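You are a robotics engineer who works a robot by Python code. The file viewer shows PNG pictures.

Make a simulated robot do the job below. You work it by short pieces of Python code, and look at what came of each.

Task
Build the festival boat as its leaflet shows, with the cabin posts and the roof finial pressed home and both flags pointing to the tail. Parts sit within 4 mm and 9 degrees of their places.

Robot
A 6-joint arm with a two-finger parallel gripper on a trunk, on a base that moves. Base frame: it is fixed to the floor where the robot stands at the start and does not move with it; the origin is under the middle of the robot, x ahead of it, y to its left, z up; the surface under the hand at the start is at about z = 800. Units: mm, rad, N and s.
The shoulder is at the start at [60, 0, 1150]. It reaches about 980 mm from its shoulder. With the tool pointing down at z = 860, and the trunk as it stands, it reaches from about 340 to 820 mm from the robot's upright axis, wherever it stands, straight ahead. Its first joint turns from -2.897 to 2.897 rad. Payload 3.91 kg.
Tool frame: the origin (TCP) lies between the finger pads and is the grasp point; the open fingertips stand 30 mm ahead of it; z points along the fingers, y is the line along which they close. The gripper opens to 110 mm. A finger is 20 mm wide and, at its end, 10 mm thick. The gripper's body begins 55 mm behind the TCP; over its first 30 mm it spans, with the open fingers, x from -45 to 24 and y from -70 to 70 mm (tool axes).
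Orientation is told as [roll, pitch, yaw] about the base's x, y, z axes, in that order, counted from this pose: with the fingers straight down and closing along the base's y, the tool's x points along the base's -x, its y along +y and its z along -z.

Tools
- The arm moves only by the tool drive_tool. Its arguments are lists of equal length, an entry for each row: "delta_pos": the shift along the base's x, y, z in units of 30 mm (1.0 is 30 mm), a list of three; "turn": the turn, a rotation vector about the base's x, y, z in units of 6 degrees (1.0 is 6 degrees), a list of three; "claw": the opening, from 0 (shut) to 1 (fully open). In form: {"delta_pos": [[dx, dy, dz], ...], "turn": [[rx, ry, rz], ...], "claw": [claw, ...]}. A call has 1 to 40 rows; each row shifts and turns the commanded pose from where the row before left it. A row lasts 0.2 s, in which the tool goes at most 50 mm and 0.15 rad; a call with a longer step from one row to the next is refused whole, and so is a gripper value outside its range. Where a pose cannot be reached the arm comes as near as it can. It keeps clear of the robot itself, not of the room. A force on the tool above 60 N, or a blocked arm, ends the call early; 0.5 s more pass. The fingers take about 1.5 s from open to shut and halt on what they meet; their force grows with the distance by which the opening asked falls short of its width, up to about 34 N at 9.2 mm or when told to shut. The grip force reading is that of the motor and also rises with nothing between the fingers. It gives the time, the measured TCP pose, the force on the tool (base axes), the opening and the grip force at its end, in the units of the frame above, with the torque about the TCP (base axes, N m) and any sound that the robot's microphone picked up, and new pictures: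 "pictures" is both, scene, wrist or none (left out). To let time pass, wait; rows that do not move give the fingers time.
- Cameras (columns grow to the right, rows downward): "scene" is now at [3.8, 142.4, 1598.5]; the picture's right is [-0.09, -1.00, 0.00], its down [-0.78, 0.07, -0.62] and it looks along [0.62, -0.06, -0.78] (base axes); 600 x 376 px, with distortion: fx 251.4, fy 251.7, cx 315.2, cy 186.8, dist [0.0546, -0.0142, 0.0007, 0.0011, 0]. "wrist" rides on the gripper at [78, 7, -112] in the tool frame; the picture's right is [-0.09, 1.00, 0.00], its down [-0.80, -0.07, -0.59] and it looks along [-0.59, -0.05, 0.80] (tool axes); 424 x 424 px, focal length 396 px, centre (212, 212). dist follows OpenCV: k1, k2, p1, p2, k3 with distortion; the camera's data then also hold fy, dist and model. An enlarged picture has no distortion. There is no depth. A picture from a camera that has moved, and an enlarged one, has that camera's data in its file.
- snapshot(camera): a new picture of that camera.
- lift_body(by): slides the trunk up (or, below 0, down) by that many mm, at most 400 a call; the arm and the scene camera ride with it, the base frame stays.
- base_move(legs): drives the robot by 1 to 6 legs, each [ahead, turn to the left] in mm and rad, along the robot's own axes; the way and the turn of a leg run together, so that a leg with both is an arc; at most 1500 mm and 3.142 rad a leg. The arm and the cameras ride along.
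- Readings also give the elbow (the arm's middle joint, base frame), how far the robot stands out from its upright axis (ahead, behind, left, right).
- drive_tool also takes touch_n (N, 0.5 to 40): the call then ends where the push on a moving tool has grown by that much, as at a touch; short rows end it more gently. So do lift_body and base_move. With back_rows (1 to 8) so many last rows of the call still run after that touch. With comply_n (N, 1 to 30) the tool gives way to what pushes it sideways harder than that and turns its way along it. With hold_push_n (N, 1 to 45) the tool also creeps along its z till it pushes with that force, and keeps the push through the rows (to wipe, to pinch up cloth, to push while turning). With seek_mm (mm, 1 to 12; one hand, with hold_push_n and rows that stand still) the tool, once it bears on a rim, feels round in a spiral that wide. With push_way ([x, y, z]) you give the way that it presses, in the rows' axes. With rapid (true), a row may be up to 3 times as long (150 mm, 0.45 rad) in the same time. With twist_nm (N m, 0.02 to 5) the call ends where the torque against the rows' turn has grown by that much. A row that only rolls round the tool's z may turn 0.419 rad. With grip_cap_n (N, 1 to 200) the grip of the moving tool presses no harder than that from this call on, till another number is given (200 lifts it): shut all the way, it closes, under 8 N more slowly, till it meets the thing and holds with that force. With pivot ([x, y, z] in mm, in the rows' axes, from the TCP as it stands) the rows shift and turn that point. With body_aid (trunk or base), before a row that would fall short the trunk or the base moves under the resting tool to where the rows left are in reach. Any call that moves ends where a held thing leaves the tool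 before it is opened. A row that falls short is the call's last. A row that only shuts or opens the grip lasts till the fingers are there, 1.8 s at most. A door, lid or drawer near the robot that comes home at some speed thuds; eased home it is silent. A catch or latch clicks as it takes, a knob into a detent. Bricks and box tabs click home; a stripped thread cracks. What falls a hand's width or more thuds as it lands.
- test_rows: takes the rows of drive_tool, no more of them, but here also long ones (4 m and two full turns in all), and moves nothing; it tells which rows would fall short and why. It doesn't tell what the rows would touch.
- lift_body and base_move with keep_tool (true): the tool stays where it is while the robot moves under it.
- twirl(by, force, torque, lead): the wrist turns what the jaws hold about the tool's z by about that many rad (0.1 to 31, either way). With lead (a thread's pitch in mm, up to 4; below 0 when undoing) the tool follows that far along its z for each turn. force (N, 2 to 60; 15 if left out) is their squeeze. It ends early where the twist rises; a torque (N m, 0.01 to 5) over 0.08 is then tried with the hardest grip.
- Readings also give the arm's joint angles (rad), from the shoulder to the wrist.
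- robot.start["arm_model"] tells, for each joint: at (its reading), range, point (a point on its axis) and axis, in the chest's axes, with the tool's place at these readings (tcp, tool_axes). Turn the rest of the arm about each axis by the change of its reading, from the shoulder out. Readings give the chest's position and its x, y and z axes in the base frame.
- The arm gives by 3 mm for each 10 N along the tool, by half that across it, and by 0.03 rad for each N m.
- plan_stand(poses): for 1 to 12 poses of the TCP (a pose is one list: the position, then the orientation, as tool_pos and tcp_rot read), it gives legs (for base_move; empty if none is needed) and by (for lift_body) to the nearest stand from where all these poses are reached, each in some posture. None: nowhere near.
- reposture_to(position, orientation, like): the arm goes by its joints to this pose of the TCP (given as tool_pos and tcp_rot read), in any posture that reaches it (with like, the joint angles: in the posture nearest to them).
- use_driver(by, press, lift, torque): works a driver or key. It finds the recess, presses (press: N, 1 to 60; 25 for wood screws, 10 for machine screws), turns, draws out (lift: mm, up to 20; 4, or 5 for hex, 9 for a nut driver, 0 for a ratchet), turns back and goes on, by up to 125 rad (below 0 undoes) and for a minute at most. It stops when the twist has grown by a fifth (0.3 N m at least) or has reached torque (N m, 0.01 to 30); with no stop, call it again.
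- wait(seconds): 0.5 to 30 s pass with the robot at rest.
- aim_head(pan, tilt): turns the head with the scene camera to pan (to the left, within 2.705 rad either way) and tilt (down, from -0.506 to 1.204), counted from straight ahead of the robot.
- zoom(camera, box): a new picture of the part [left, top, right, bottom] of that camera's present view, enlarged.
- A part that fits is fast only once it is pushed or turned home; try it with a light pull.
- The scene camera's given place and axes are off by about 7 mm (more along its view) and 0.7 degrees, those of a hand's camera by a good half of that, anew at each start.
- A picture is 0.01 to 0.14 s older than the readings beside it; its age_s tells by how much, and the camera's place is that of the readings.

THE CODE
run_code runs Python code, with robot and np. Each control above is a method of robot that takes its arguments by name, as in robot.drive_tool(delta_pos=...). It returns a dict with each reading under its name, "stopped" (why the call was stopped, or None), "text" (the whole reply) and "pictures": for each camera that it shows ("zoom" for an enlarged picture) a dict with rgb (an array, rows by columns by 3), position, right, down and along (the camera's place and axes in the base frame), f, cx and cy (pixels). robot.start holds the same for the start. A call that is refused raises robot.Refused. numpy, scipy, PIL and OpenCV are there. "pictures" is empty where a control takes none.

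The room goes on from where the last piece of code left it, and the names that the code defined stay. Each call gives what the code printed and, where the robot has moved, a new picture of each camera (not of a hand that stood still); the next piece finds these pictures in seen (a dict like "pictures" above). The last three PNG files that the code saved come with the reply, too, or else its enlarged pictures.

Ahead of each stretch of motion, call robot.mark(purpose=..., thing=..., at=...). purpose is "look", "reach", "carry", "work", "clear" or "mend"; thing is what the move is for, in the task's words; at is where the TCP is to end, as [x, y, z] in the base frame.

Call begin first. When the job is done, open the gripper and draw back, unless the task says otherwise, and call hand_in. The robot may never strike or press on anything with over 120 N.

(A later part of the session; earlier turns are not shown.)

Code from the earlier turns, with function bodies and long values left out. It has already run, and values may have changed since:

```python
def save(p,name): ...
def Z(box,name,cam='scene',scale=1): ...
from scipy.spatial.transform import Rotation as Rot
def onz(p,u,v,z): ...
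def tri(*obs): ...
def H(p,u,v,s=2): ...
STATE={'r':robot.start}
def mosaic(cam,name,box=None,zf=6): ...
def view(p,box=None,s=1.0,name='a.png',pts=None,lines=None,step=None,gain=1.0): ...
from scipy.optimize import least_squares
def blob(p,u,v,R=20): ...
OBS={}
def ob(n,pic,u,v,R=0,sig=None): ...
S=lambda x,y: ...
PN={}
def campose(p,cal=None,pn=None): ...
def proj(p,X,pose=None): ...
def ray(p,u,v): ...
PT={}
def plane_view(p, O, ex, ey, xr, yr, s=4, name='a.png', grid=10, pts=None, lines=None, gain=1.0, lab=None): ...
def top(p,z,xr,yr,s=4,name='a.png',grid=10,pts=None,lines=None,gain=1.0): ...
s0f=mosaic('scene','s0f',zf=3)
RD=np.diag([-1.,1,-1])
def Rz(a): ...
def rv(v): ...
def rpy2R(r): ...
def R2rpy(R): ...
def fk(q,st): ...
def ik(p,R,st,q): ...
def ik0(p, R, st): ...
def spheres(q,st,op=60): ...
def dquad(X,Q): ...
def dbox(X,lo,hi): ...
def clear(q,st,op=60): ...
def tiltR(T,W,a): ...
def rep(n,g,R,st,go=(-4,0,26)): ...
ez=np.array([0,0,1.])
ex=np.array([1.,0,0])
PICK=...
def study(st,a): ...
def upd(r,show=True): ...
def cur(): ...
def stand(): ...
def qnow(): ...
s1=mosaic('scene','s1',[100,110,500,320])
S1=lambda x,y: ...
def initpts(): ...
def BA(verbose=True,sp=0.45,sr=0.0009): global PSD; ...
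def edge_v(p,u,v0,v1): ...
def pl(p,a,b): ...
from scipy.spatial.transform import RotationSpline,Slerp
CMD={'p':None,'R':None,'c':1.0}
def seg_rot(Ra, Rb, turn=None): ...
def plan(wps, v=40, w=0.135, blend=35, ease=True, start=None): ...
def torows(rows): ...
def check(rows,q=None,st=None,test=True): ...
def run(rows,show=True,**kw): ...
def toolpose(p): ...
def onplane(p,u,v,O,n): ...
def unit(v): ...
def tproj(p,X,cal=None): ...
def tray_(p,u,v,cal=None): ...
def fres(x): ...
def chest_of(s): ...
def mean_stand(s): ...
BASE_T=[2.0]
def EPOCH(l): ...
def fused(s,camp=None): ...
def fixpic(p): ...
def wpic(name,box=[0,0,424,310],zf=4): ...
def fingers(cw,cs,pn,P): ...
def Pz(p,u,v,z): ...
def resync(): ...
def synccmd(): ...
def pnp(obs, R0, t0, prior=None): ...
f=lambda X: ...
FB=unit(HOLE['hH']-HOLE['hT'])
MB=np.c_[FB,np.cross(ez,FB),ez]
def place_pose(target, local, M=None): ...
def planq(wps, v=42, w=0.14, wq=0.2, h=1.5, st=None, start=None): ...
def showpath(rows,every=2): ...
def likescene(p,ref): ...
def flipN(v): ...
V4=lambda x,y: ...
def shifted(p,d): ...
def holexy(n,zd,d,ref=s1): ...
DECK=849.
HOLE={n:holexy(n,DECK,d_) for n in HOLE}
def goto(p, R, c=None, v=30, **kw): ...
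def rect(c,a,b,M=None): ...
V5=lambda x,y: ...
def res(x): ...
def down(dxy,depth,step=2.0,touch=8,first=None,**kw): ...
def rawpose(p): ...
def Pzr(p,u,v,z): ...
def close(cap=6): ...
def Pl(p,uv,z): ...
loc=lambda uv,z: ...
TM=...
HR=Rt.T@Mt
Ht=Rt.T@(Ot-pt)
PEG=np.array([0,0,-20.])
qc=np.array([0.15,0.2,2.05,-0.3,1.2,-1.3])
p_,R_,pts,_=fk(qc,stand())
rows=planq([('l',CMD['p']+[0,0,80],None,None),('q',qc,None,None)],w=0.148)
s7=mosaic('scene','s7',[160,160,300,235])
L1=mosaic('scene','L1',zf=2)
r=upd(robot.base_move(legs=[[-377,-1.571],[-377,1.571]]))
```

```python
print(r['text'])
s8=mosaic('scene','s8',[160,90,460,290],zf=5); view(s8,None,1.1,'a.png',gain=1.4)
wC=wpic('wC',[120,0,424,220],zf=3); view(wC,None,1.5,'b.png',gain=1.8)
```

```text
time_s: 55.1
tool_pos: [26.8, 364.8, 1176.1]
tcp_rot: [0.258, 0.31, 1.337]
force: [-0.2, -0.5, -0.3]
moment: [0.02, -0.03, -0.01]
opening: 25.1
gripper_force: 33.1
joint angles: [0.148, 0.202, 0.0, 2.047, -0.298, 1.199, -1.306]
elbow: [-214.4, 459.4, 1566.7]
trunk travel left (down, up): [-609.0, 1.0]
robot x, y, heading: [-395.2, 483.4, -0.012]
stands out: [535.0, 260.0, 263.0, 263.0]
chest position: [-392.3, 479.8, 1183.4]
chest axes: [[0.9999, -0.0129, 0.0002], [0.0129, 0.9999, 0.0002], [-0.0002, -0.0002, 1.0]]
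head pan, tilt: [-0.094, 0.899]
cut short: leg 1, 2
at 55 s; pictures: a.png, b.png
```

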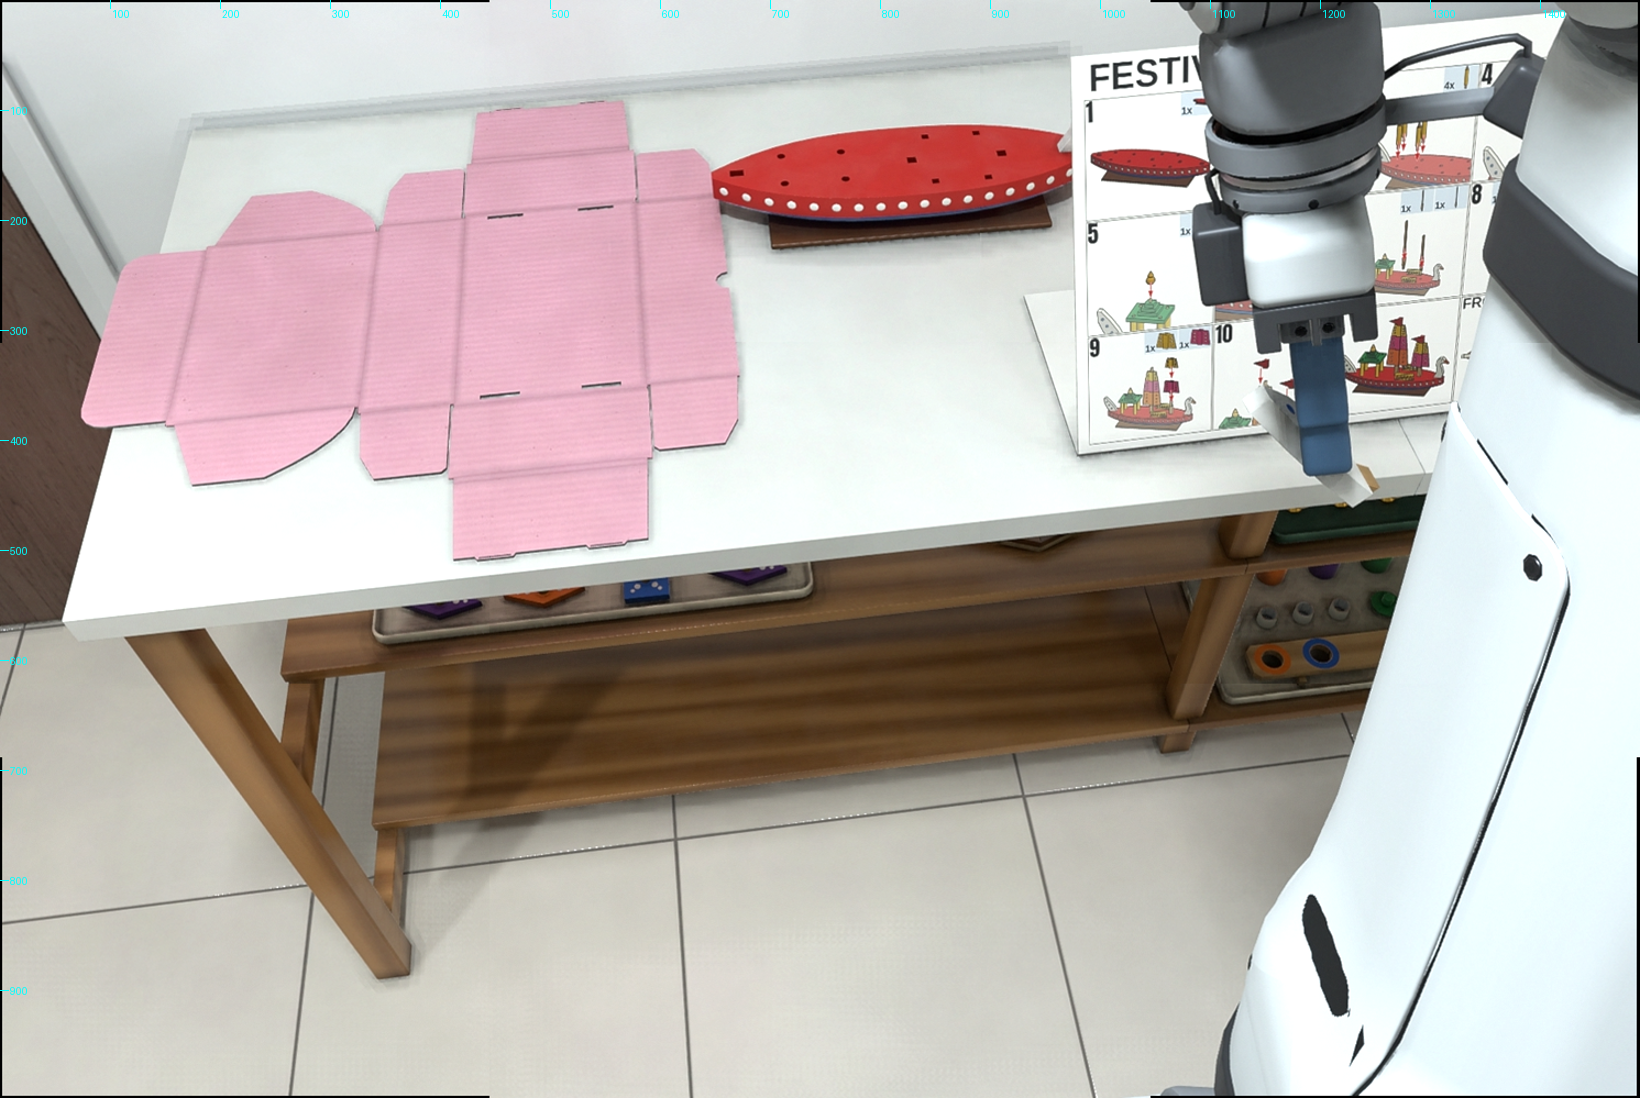

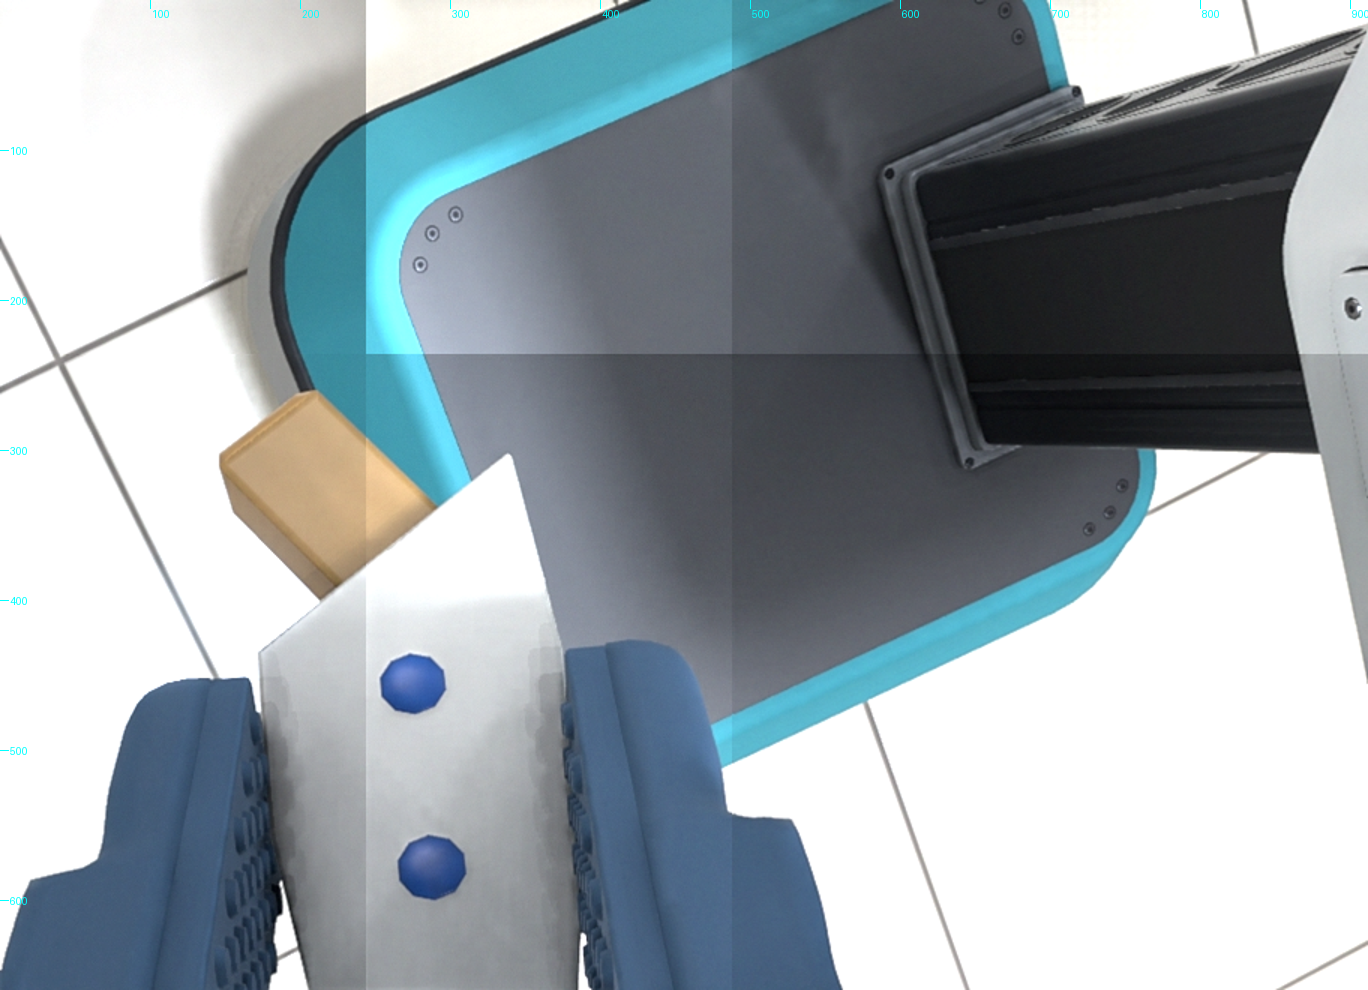

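```python
st=stand(); nx=Rz(st[2])@ex
for uv in [(1283,255),(1325,470),(1366,680)]: print('trunk edge',onplane(wC,uv[0]/1.5,uv[1]/1.5,np.array([st[0],st[1],0])+166*nx,nx)-[st[0],st[1],0])
for z in (50,150,250): print('base front',Pz(wC,272/1.5,290/1.5,z)-[st[0],st[1],0])
print('foot',Pz(s8,1175/1.1,752/1.1,0),Pz(s8,395/1.1,976/1.1,0))
for uv in [(1190,722),(1250,565),(375,828),(283,680)]: print('shelf',onplane(s8,uv[0]/1.1,uv[1]/1.1,[475,0,0],ex))
print('tri',tri((s8,283/1.1,680/1.1),(s0f,376,926)),tri((s8,375/1.1,828/1.1),(s0f,376,926)))
print('table edge',Pz(s8,800/1.1,535/1.1,801),Pz(s8,63/1.1,622/1.1,801))
H8=dict(hT=(736,173),hp1=(781,156),hp2=(840,152),hp3=(784,183),hp4=(845,179),hM=(911,160),hF=(1001,153),hr1=(924,136),hr2=(975,133),hr3=(935,180),hr4=(989,176))
for n,uv in H8.items(): ob(n,'s8',uv[0]/1.1,uv[1]/1.1,R=9); print(n,Pz(s8,*OBS[n]['s8'][:2],849.3),HOLE.get(n))
```

```text
trunk edge [164.9  -85.99 937.23]
trunk edge [165.53 -37.37 936.66]
trunk edge [166.2   14.53 936.05]
base front [ 229.28 -165.53   50.  ]
base front [ 245.32 -165.24  150.  ]
base front [ 261.36 -164.96  250.  ]
foot [478.46 102.78   0.  ] [ 282.8  1107.45    0.  ]
shelf [475.    98.98  82.78]
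shelf [475.   95.1 416.4]
shelf [ 475.   1147.13   14.34]
shelf [ 475.   1149.58  366.05]
tri (array([ 426.63, 1075.88,  321.16]), [97.81, 97.81]) (array([ 438.41, 1124.82,   83.18]), [0.19, 0.19])
table edge [267.64 593.13 801.  ] [ 246.9 1135.2  801. ]
hT [651.51 616.44 849.3 ] [651.05 615.73 849.  ]
hp1 [671.98 574.72 849.3 ] [671.01 573.87 849.  ]
hp2 [672.43 519.59 849.3 ] [671.42 518.82 849.  ]
hp3 [631.8  574.45 849.3 ] [631.42 573.47 849.  ]
hp4 [632.02 519.41 849.3 ] [631.74 518.47 849.  ]
hM [652.65 456.4  849.3 ] [651.92 455.61 849.  ]
hF [652.97 373.47 849.3 ] [652.7  372.64 849.  ]
hr1 [686.08 439.52 849.3 ] [685.1  438.93 849.  ]
hr2 [686.07 391.73 849.3 ] [685.71 390.94 849.  ]
hr3 [619.68 439.29 849.3 ] None
hr4 [620.03 391.29 849.3 ] None
at 55 s; pictures: none, as the robot has not moved
```

```python
BASE_T.append(STATE['r']['time_s']+0.1)
r=upd(robot.base_move(legs=[[520,0.012]])); print(r['robot x, y, heading'],stand())
s9=mosaic('scene','s9',[230,140,450,260]); view(s9,None,1.3,'a.png',gain=1.1)
resync(); print(CMD['p'])
```

```text
t=59.2 stop: None | p [ 548.5  363.3 1176.5] rpy [0.257, 0.309, 1.343] F [0.2, 0.7, 0.6] M [0.04, 0.01, -0.02] open 25.1 gf 32.9
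[130.7, 480.9, -0.007] (128.3, 477.2, np.float64(-0.006599904170504587), 1184.3)
[ 548.27  363.52 1176.75]
at 59 s; pictures: scene, wrist, a.png
```

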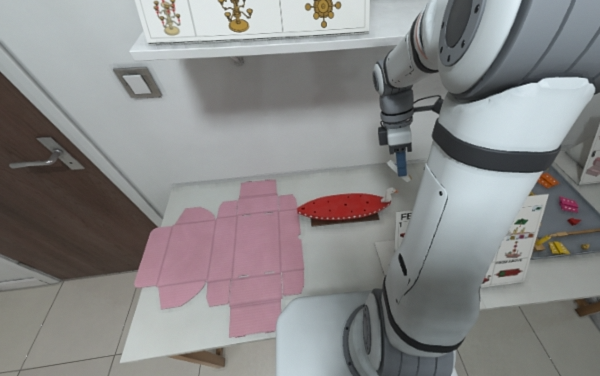

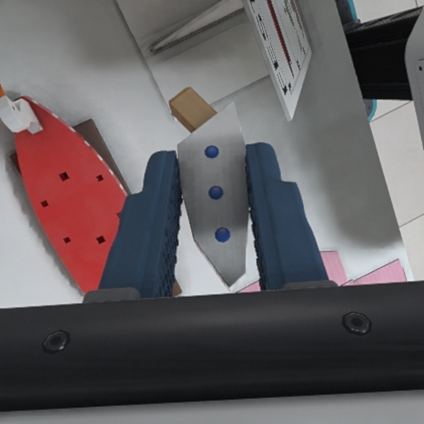

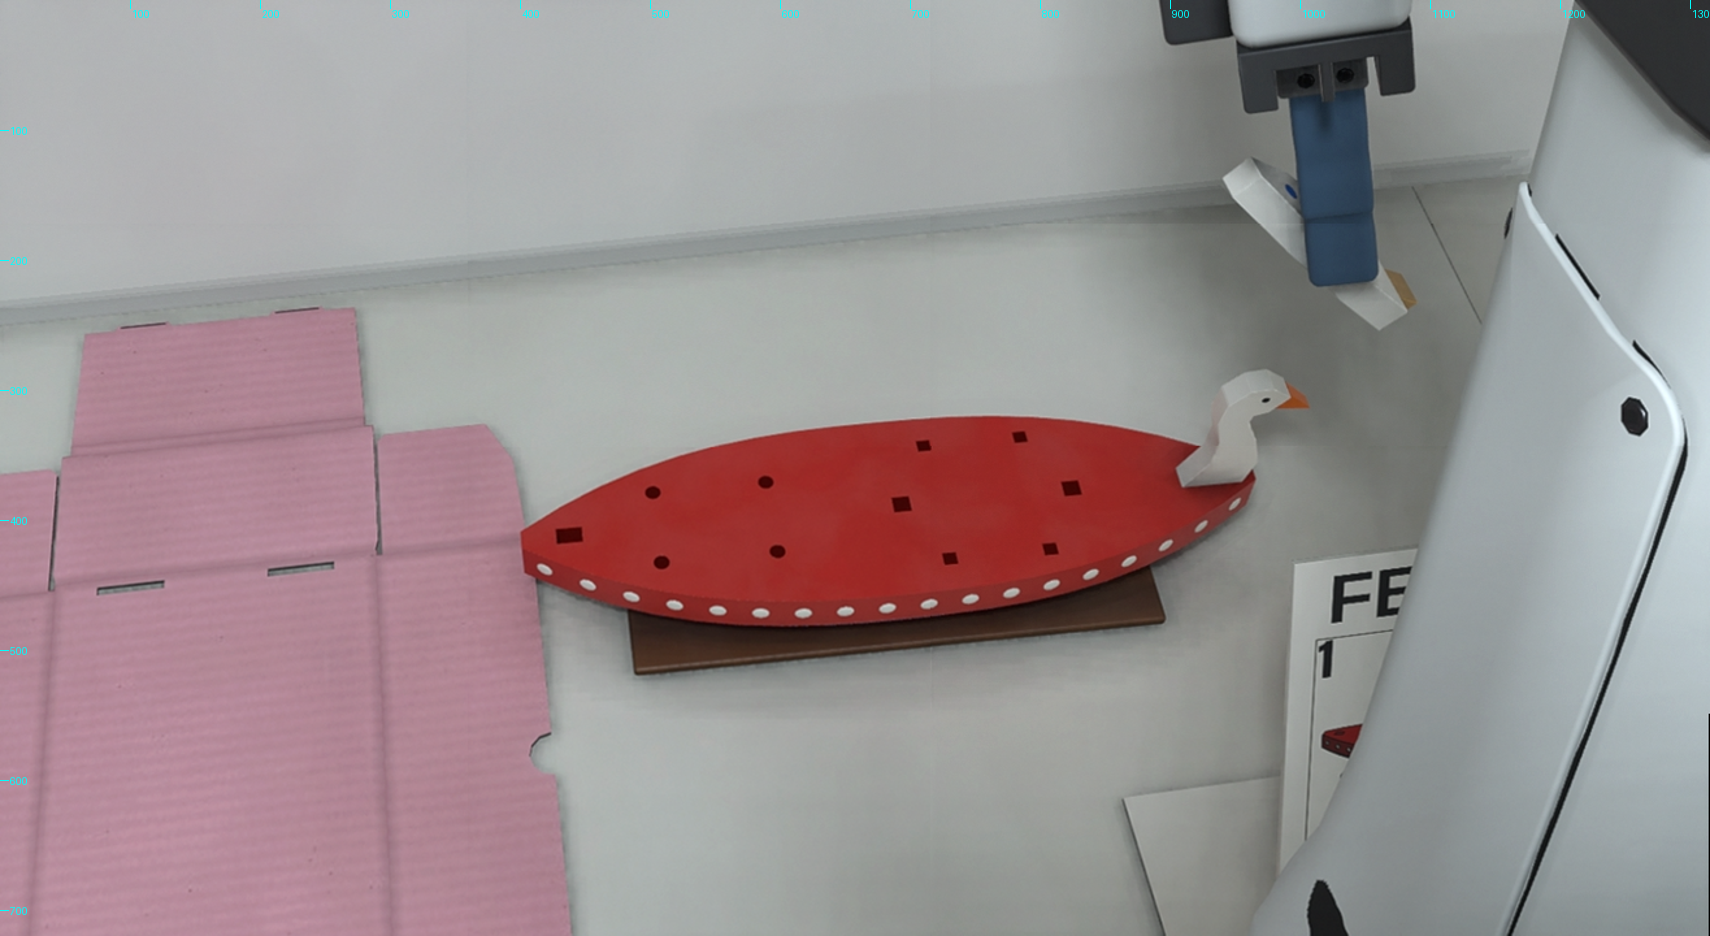

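```python
H9=dict(hT=(569,535),hp1=(653,492),hp2=(766,482),hp3=(661,562),hp4=(777,551),hM=(901,504),hF=(1071,488),hr1=(923,445),hr2=(1019,437),hr3=(950,558),hr4=(1050,548))
for n,uv in H9.items(): ob(n,'s9',uv[0]/1.3,uv[1]/1.3,R=15)
wD=wpic('wD',[0,60,140,310],zf=5)
for n in ('hF','hM','hr1','hr2','hr3','hr4'):
    X=Pz(s9,*OBS[n]['s9'][:2],849.3); uv=proj(wD,X)[0]; ob(n,'wD',*uv,R=40,sig=1); print(n,uv,np.array(OBS[n]['wD'][:2])-uv)
for i,uv in enumerate([(544,569),(588,585),(631,597),(674,605),(718,610),(760,613),(803,613),(845,611),(887,608)]): ob('hd%d'%i,'s9',uv[0]/1.3,uv[1]/1.3,R=9)
ob('leafTL','s9',1294/1.3,567/1.3); ob('hbase','s9',634/1.3,670/1.3)
BA(2,sp=0.9,sr=0.0015)
for n in list(H9)+['hH','leafTL','hbase']: print(n,PT[n].round(1),PSD[n].round(1))
```

```text
hF [317.24 583.25] [ 3.59 -0.88]
hM [501.41 899.94] [ 3.04 -1.15]
hr1 [332.8  902.04] [ 2.84 -1.44]
hr2 [220.87 720.26] [ 3.1  -0.91]
blob touches edge wD 596.547343160745 775.665528851991
hr3 [596.55 775.67] [19.5   2.71]
hr4 [496.71 591.61] [ 3.13 -0.95]
wrist [-0.96 -3.15  5.29  5.97  3.4   3.76] +- [0.27 0.25 0.45 1.27 1.39 1.46]
scene [ 2.86  1.68 -1.73 -1.94 -6.76  3.11] +- [1.5  1.36 1.27 1.43 1.6  1.57]
s0 55 rms 0.27 [-0.19  0.06 -0.11 -0.19 -0.32  0.19] []
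s0f 7 rms 0.24 [-0.19  0.06 -0.11 -0.19 -0.32  0.19] []
s1 69 rms 0.40 [-0.15 -0.18  0.06  0.12 -0.21  0.3 ] []
s1f 7 rms 0.23 [-0.15 -0.18  0.06  0.12 -0.21  0.3 ] []
s8 11 rms 0.65 [ 0.09 -0.08  0.02 -0.2   0.12 -0.2 ] []
s9 22 rms 0.36 [ 0.17  0.08 -0.    0.53  0.45 -0.24] []
w0 39 rms 0.39 [ 0.09  0.59  0.46  0.32 -0.09  0.06] []
w1 41 rms 0.31 [ 0.12  0.29 -0.46  0.64  0.14 -0.11] []
w2 24 rms 0.38 [-0.07 -0.07  0.14  0.01 -0.02  0.14] []
w3 6 rms 0.38 [-0.26 -0.53  0.12 -0.15 -0.16  0.35] []
w7 3 rms 0.03 [-0.04 -0.36 -0.12 -0.15 -0.04  0.14] []
w9 6 rms 0.37 [ 0.26 -0.03  0.01 -0.16 -0.11  0.04] []
wD 6 rms 0.17 [-0.01  0.25 -0.12  0.3   0.06  0.09] []
hT [650.1 615.9 850. ] [1.1 1.  1.3]
hp1 [670.3 574.1 850. ] [1.1 0.9 1.2]
hp2 [670.8 519.  849.9] [1.  0.9 1.2]
hp3 [630.6 573.8 849.8] [1.1 0.9 1.2]
hp4 [631.  518.8 849.6] [1.  0.8 1.1]
hM [651.4 456.  849.5] [0.8 0.8 1. ]
hF [652.2 373.  849.4] [0.8 0.7 0.9]
hr1 [684.6 439.2 849.6] [0.9 0.8 1.1]
hr2 [685.  391.2 849.4] [0.8 0.8 1. ]
hr3 [615.4 439.8 853.9] [0.8 0.8 1.1]
hr4 [619.  390.7 849.5] [0.8 0.7 0.9]
hH [652.7 305.8 849.3] [0.7 0.6 0.9]
leafTL [ 470.4  371.9 1064. ] [1.1 0.8 1.3]
hbase [600.7 590.6 803.6] [1.7 1.3 2.3]
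at 59 s; pictures: 391_zoom.png, 392_zoom.png, 393_zoom.png
```

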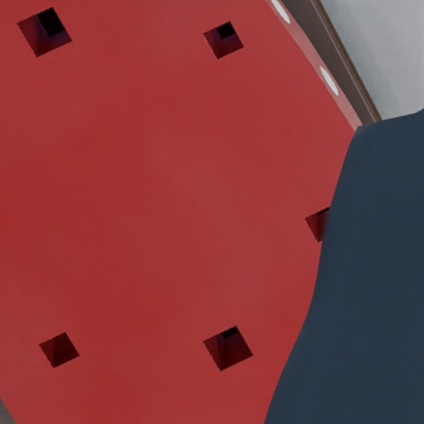

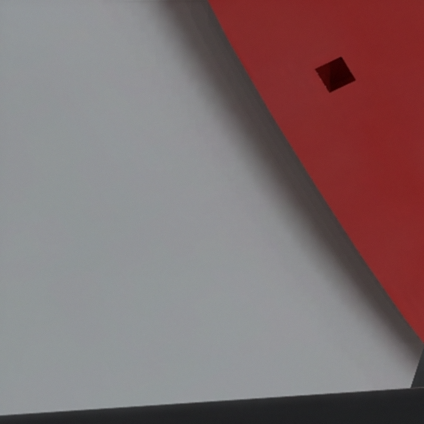

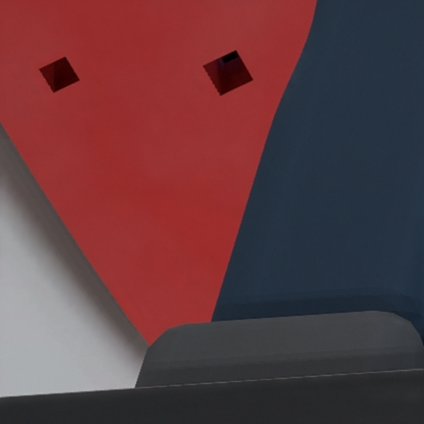

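```python
del OBS['hr3']['wD']; PT['hr3']=Pz(s9,*OBS['hr3']['s9'][:2],849.6)
HL=dict(hT=(-155,0),hp1=(-113,20),hp2=(-58,20),hp3=(-113,-20),hp4=(-58,-20),hM=(5,0),hF=(88,0),hr1=(22,33),hr2=(70,33),hr3=(22,-33),hr4=(70,-33),hH=(155,0))
def sethull(x,y,yaw,z=849.6):
    global MB,HOLE,HULL,DECK,FB
    FB=np.array([np.sin(yaw),-np.cos(yaw),0]); MB=np.c_[FB,np.cross(ez,FB),ez]; HULL=np.array([x,y,yaw]); DECK=z
    HOLE={n:np.array([x,y,z])+MB@[a,b,0] for n,(a,b) in HL.items()}
def hres(x):
    sethull(*x); return np.concatenate([(HOLE[n]-PT[n])[:2] for n in HL])
s=least_squares(hres,[651,461,0]); sethull(*s.x); print(HULL,HULL[2],s.fun.round(1))
pp,Rp=place_pose(HOLE['hT']+[0,0,8],PEG)
rows=planq([('j',pp+[-10,0,50],Rp,None),('l',pp,Rp,None)],w=0.148); check(rows); showpath(rows,1)
```

```text
[651.41 460.93   0.01] 0.008406021416578613 [ 0.   0.   0.2  0.   0.1  0.  -0.1 -0.  -0.1 -0.1  0.  -0.  -0.  -0.   0.  -0.   0.  -0.  -0.1  0.  -0.  -0.1  0.1  0.2]
rows 15 end q [-0.43  1.18  1.24 -0.23  1.56 -2.41] lim 0.44 dq 0.09 err 0.0 minbend 1.21 {'wall': 23, 'shelf': -10}
  test: every row is in reach
[ 555.  369. 1173.] [-0.32 -0.23 -0.92] [-0.17 -0.94  0.3 ] 0.0
[ 573.  383. 1164.] [-0.35 -0.24 -0.91] [-0.06 -0.96  0.27] 0.0
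[ 592.  401. 1152.] [-0.38 -0.25 -0.89] [ 0.07 -0.97  0.24] 0.0
[ 609.  421. 1138.] [-0.41 -0.26 -0.87] [ 0.2  -0.96  0.2 ] 0.0
[ 625.  443. 1123.] [-0.43 -0.28 -0.86] [ 0.32 -0.94  0.15] 0.0
[ 638.  466. 1107.] [-0.46 -0.3  -0.84] [ 0.43 -0.9   0.09] 0.0
[ 649.  490. 1090.] [-0.48 -0.32 -0.81] [ 0.53 -0.84  0.02] 0.0
[ 658.  515. 1071.] [-0.5  -0.35 -0.79] [ 0.62 -0.78 -0.05] 0.0
[ 664.  541. 1051.] [-0.52 -0.38 -0.77] [ 0.7  -0.7  -0.13] 0.0
[ 667.  567. 1030.] [-0.54 -0.41 -0.74] [ 0.76 -0.62 -0.21] 0.0
[ 668.  593. 1008.] [-0.55 -0.44 -0.71] [ 0.8  -0.53 -0.3 ] 0.0
[665. 620. 985.] [-0.56 -0.47 -0.68] [ 0.82 -0.43 -0.38] 0.0
[664. 639. 957.] [-0.57 -0.5  -0.66] [ 0.82 -0.36 -0.44] 0.0
[668. 643. 926.] [-0.57 -0.5  -0.65] [ 0.82 -0.34 -0.46] 0.0
[671. 643. 914.] [-0.57 -0.5  -0.65] [ 0.82 -0.34 -0.46] 0.0
at 59 s; pictures: scene, wrist
```

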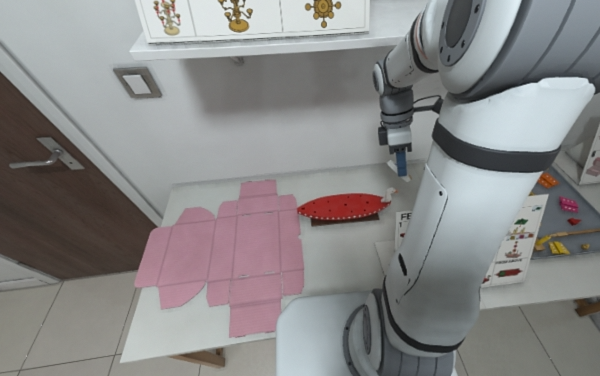

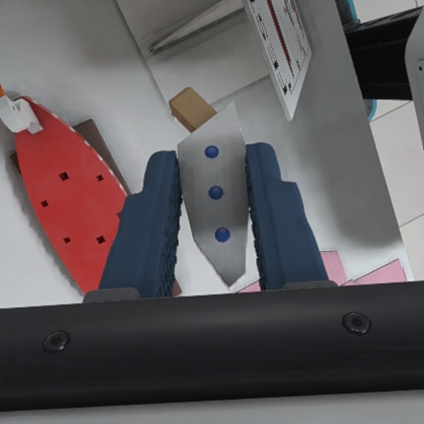

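```python
Rm=Slerp([0,1],Rot.from_matrix([CMD['R'],Rp]))(0.3).as_matrix()
rows=planq([('l',[560,470,1060],Rm,None),('j',pp+[-10,0,45],Rp,None),('l',pp,Rp,None)],w=0.148); check(rows)
```

```text
rows 15 end q [-0.43  1.18  1.24 -0.23  1.56 -2.41] lim 0.44 dq 0.11 err 0.0 minbend 1.13 {'wall': 23, 'shelf': 14}
  test: every row is in reach
at 59 s; pictures: scene, wrist
```

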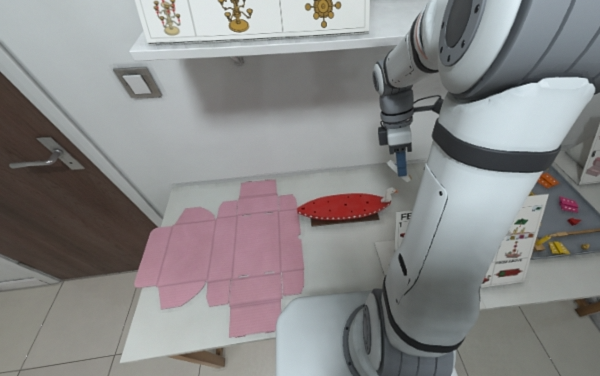

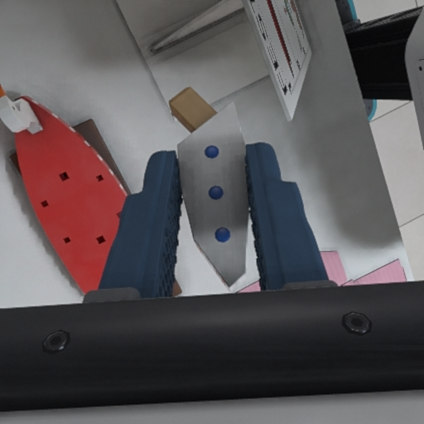

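```python
r=run(rows)
wE=wpic('wE',[40,0,330,310]); sA=mosaic('scene','sA',[280,170,400,235]); likescene(sA,s9)
def partpts(p,M,keys=None):
    pt,Rt=p['tool'] if 'tool' in p else fused(p['state']); return np.array([pt+Rt@(Ht+HR@np.array(M[k])) for k in (keys or M)])
PN['wE']=np.zeros(6)
view(wE,None,1.1,'a.png',pts=proj(wE,partpts(wE,TM)),lines=[proj(wE,rect(HOLE['hT'],6.15,4.1))],gain=1.2)
c=proj(sA,HOLE['hT'])[0]; print(c)
view(sA,[c[0]-90,c[1]-110,c[0]+90,c[1]+50],6,'b.png',step=20)
```

```text
t=62.5 stop: None | p [671.  643.9 912.9] rpy [0.748, -0.471, 2.749] F [-0.6, 0.3, 0.5] M [-0.04, 0.04, -0.01] open 25.1 gf 32.7
    joints allow a turn about the tool's z of: [5.411, -0.524]
   err p [ 0.27  0.85 -0.79] rot mrad [ 0.6  -2.29 -1.06] q [-0.43  1.18  1.24 -0.23  1.55 -2.41]
[138.6  231.84]
at 63 s; pictures: scene, wrist, a.png, b.png
```

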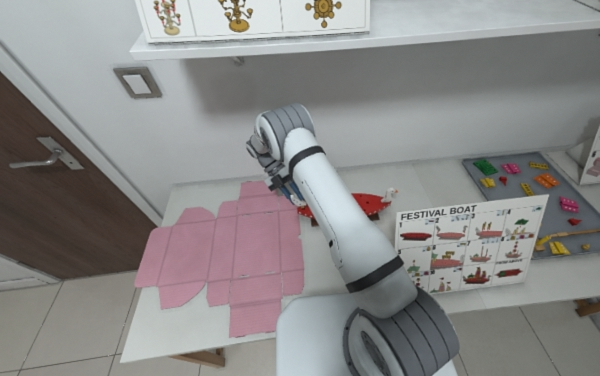

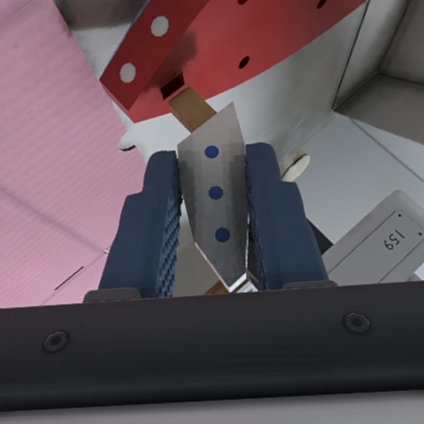

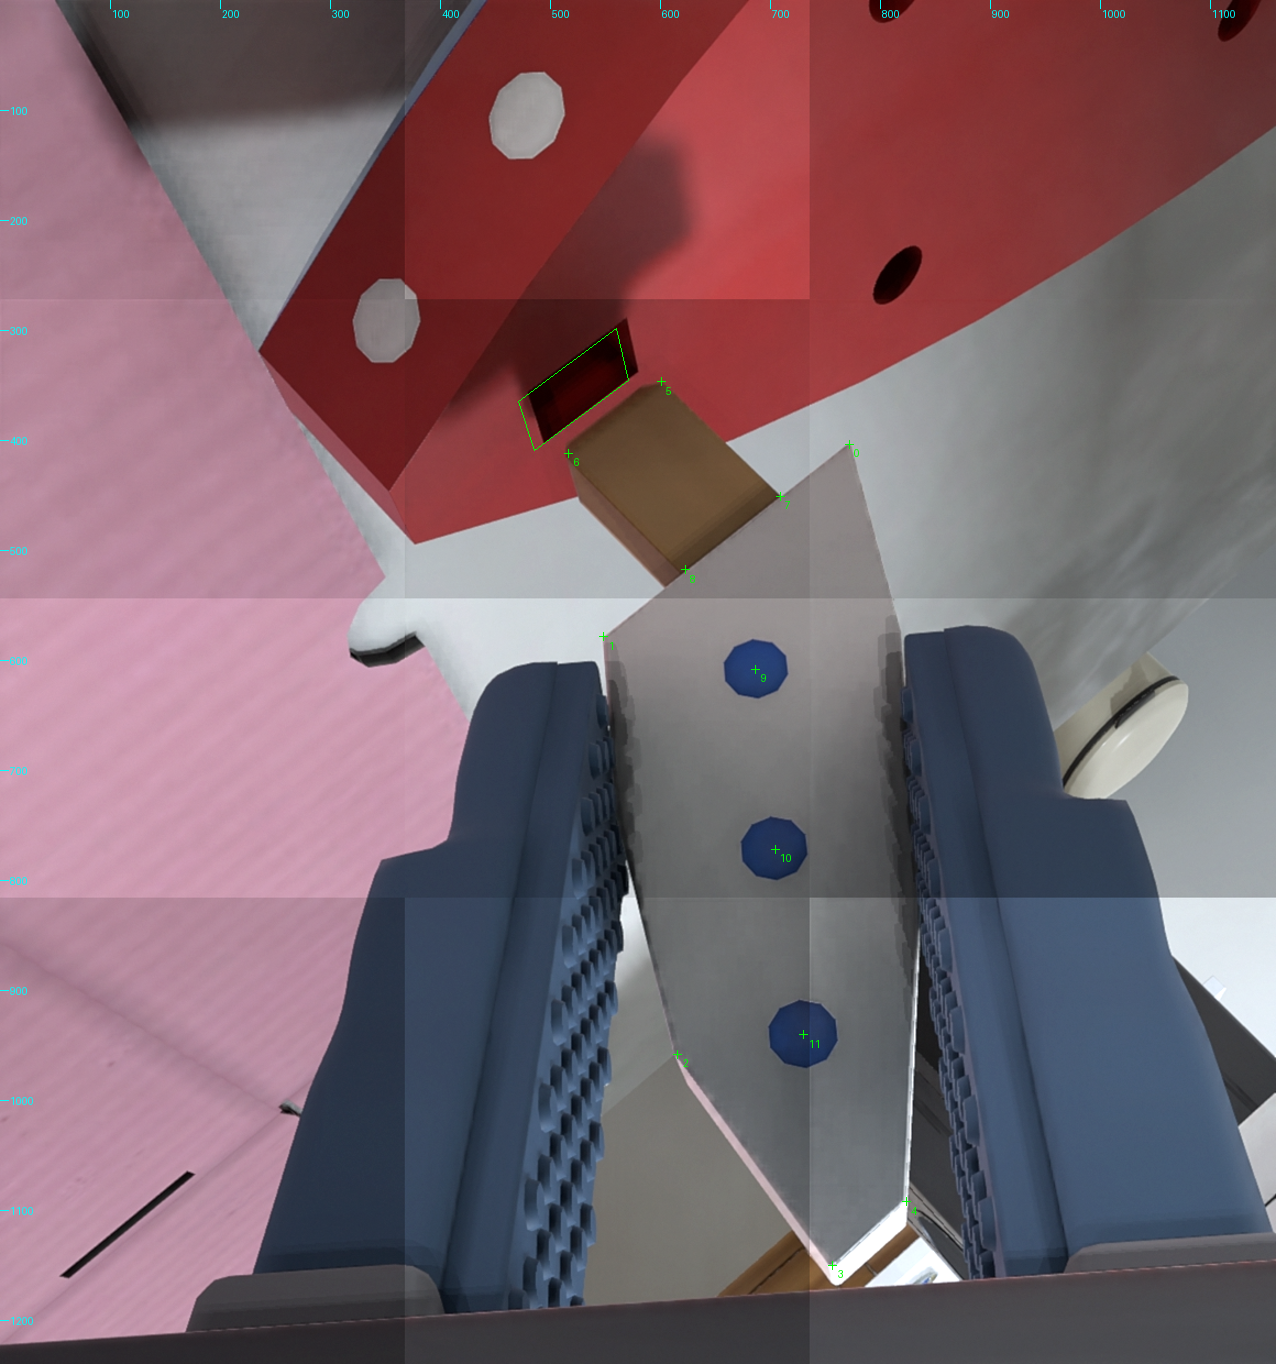

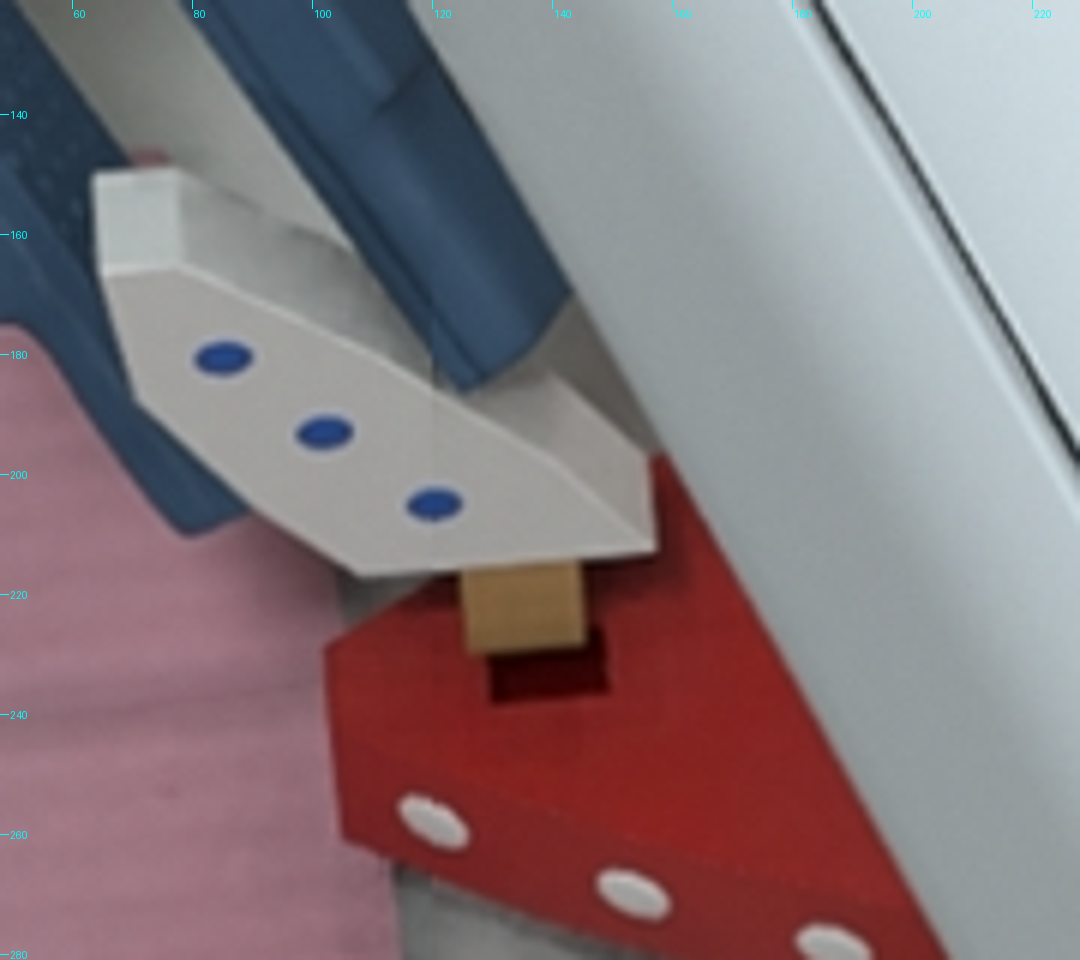

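```python
pt,Rt=wE['tool']; Rw=Rt@HR; tw=pt+Rt@Ht
VA=lambda x,y:np.array([48+x/6,121+y/6])
sobs=[(flipN(TM['F0']),VA(657,551)),(flipN(TM['A0']),VA(360,576)),(flipN(TM['t3']),VA(433,504)),(flipN(TM['t2']),VA(325,432)),(flipN(TM['t1']),VA(223,358)),(flipN(TM['pa']),VA(468,654)),(flipN(TM['pf']),VA(586,646))]
D=np.array([uv-proj(sA,Rw@X+tw)[0] for X,uv in sobs]); print(D); d=D[[0,1,2,5,6]].mean(0)
wc=np.array([(626,319),(638,371),(544,441),(528,393)])/1.1
def res(x):
    Q=rect(x[:3],6.15,4.1);Qs=proj(sA,Q)+d
    return np.r_[((proj(wE,Q[:4])-wc)/1.5).ravel(),(Qs[1]-VA(609,693))/.4,(Qs[2]-VA(490,703))/.4]
s=least_squares(res,HOLE['hT']); print(s.x,s.fun)
tip=Rw@PEG+tw; off=s.x[:3]-tip; print('tip',tip,'to slot',off, 'tilt',np.degrees(Rot.from_matrix(Rw@MB.T).as_rotvec()))
```

```text
[[-1.34  0.1 ]
 [-1.85 -0.36]
 [-1.81 -0.24]
 [-1.66 -0.14]
 [-1.71 -0.09]
 [-2.29 -0.12]
 [-1.52  0.24]]
[650.09 614.54 849.39] [-0.06 -0.02 -0.34  0.17  0.12  0.49  0.17 -0.54  0.17 -0.32  0.    0.25]
tip [650.55 616.27 856.33] to slot [-0.46 -1.73 -6.94] tilt [-0.   -0.11 -0.  ]
at 63 s; pictures: none, as the robot has not moved
```

```python
r=down((-0.45,-1.7),27.8,2.0,8,first=2.5)
wF=wpic('wF',[40,0,330,310]); view(wF,None,0.8,'a.png',gain=1.2)
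sB=mosaic('scene','sB',[280,170,400,235]); likescene(sB,s9); view(sB,[c[0]-90,c[1]-110,c[0]+90,c[1]+50],5,'b.png',step=20)
```

```text
t=65.8 stop: None | p [671.2 641.8 885.6] rpy [0.751, -0.471, 2.747] F [-1.5, 0.0, 0.7] M [-0.05, 0.08, -0.05] open 25.1 gf 33.0
    joints allow a turn about the tool's z of: [5.411, -0.524]
   err p [ 0.92  0.45 -0.29] rot mrad [-1.87 -1.26 -1.7 ] q [-0.43  1.23  1.22 -0.23  1.53 -2.4 ]
   moved [ -0.13  -2.08 -27.13]
at 66 s; pictures: scene, wrist, a.png, b.png
```

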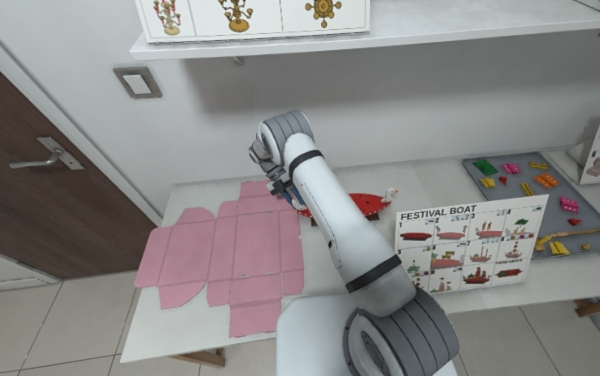

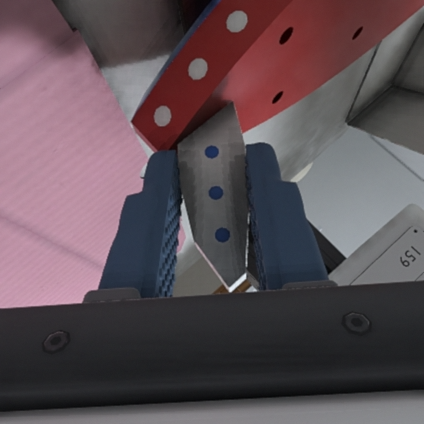

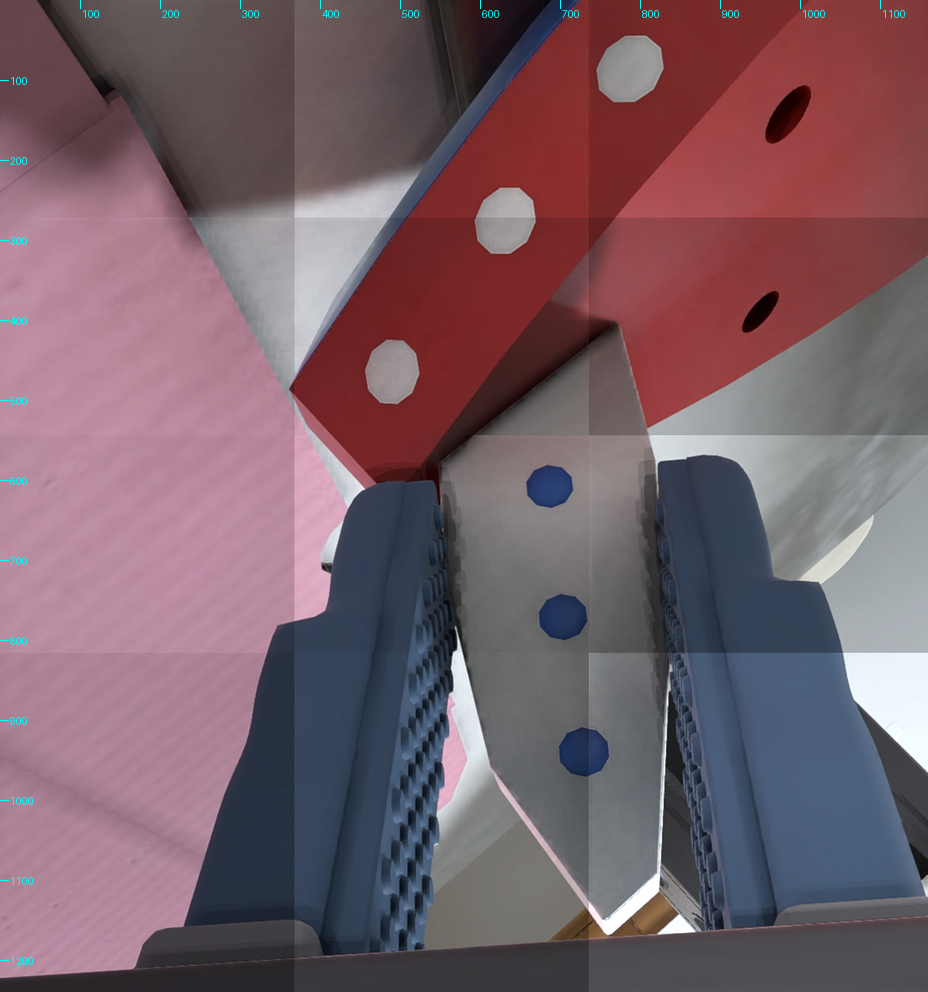

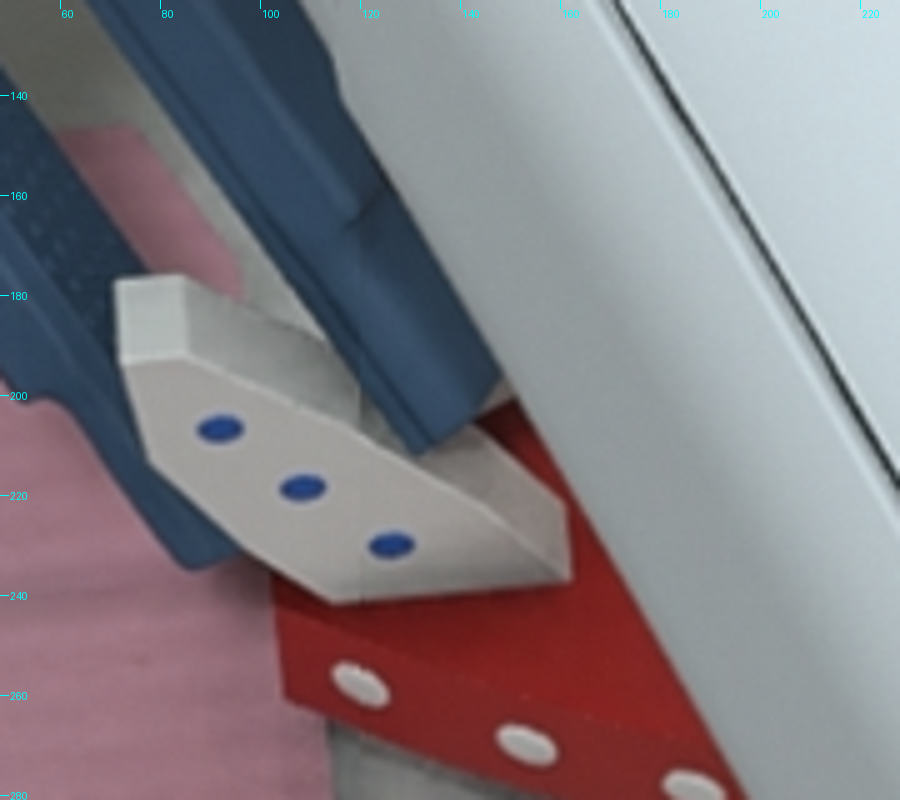

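```python
resync(); p0=CMD['p'].copy();R0c=CMD['R'].copy()
Wb=MB@[-np.sin(np.radians(37.8)),0,np.cos(np.radians(37.8))]
rel=[(p0,R0c,0.30),(p0,R0c,0.36),(p0,R0c,0.36)]
qc=np.array([0.45,0.0,2.27,0,0.87,-0.45]); print(fk(qc,stand())[0])
rows=planq([('l',p0+60*Wb+[-3,0,5],None,None),('l',p0+60*Wb+[-50,-5,50],None,None),('l',[560,560,1040],Slerp([0,1],Rot.from_matrix([R0c,RD]))(0.45).as_matrix(),None),('q',qc,None,0.27)],start=(p0,R0c,0.36,qnow()),w=0.148)
check(rel+rows); showpath(rows)
PICK.pop('head');PICK.pop('tail')
study((130,90,0,1184),55)
```

```text
[ 499.41  322.7  1169.45]
rows 28 end q [ 0.45 -0.    2.27  0.    0.87 -0.45] lim 0.30 dq 0.12 err 0.0 minbend 0.87 {'wall': 23, 'shelf': 30}
  test: every row is in reach
[670. 649. 897.] [-0.57 -0.5  -0.65] [ 0.82 -0.34 -0.45] 0.36
[647. 676. 958.] [-0.57 -0.5  -0.65] [ 0.82 -0.34 -0.45] 0.36
[613. 659. 990.] [-0.6  -0.45 -0.66] [ 0.78 -0.48 -0.39] 0.36
[ 600.  635. 1003.] [-0.65 -0.34 -0.68] [ 0.66 -0.7  -0.28] 0.36
[ 587.  610. 1015.] [-0.66 -0.22 -0.72] [ 0.47 -0.87 -0.16] 0.36
[ 573.  585. 1027.] [-0.64 -0.11 -0.76] [ 0.23 -0.97 -0.06] 0.36
[ 562.  558. 1041.] [-0.58 -0.01 -0.82] [-0.03 -1.    0.04] 0.36
[ 565.  513. 1066.] [-0.48  0.04 -0.87] [-0.28 -0.95  0.11] 0.34
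[ 563.  467. 1091.] [-0.38  0.07 -0.92] [-0.53 -0.83  0.15] 0.33
[ 553.  423. 1115.] [-0.27  0.08 -0.96] [-0.74 -0.65  0.15] 0.31
[ 537.  381. 1137.] [-0.16  0.07 -0.98] [-0.9  -0.42  0.12] 0.3
[ 515.  344. 1157.] [-0.06  0.03 -1.  ] [-0.99 -0.16  0.05] 0.28
[ 499.  323. 1169.] [ 0. -0. -1.] [-1.    0.01 -0.  ] 0.27
stand (130, 90, 0, 1184) a 55
rail1        D=592 [ 0.34  1.23  1.6  -1.56  0.93 -0.39] lim 0.83 {}
rail2        D=654 [0.82 1.31 1.32 2.24 0.57 0.48] lim 0.62 {'leaf2': 49}
mast1        D=744 [1.13 1.54 0.75 0.34 1.76 0.31] lim 0.25 {}
mast2        D=337 [ 1.17  1.23  2.44  2.19  1.22 -0.52] lim 0.13 {'leaf': -2}
orange       D=675 [1.   1.34 1.22 1.41 0.92 0.73] lim 0.72 {'leaf2': 55}
mag_far      D=605 [0.74 1.23 1.54 2.15 0.72 0.38] lim 0.72 {}
mag_near     D=748 [1.13 1.55 0.71 0.74 1.56 0.69] lim 0.44 {}
y_far        D=486 [0.6  1.13 1.98 2.53 0.94 0.02] lim 0.33 {'leaf': 65}
y_near       D=603 [ 0.67  1.23  1.55 -0.46  1.28 -0.19] lim 0.73 {}
flag1        D=687 [ 0.64  1.36  1.15 -0.73  1.39 -0.49] lim 0.61 {}
flag2        D=739 [0.77 1.51 0.8  0.83 1.46 0.73] lim 0.55 {}
far head     D=639 [-0.33  1.08  1.39  0.19  1.26 -2.93] lim 0.07 {'wall': 40, 'shelf': 53}
far tail     D=809  out
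far railN    D=657 [-0.52  1.13  1.31  0.3   1.26 -2.8 ] lim 0.20 {}
far mainTop  D=705 [-0.54  0.96  1.05  0.3   1.67 -2.65] lim 0.33 {'wall': 28, 'shelf': 6}
far mainLow  D=705 [-0.54  1.19  1.04  0.3   1.46 -2.72] lim 0.28 {'wall': 29}
far foreTop  D=659 [-0.42  0.91  1.3   0.24  1.5  -2.81] lim 0.20 {'wall': 32, 'shelf': 11}
far foreLow  D=664 [-0.42  1.08  1.28  0.24  1.36 -2.84] lim 0.16 {'wall': 32, 'shelf': 56}
near railF   D=494 [-0.73  0.89  1.95 -2.    0.43  2.66] lim 0.34 {'leaf': 31}
near mainTop D=487 [-0.85  0.47  1.98 -1.08  0.51  1.77] lim 0.59 {}
near mainLow D=488 [-0.85  0.8   1.97 -1.72  0.45  2.48] lim 0.52 {'leaf': 35}
near foreTop D=419 [-0.7   0.48  2.2  -1.64  0.38  2.25] lim 0.37 {'leaf': 0}
near foreLow D=426 [-0.7   0.74  2.17 -2.15  0.46  2.81] lim 0.20 {'leaf': 0}
at 66 s; pictures: scene, wrist
```

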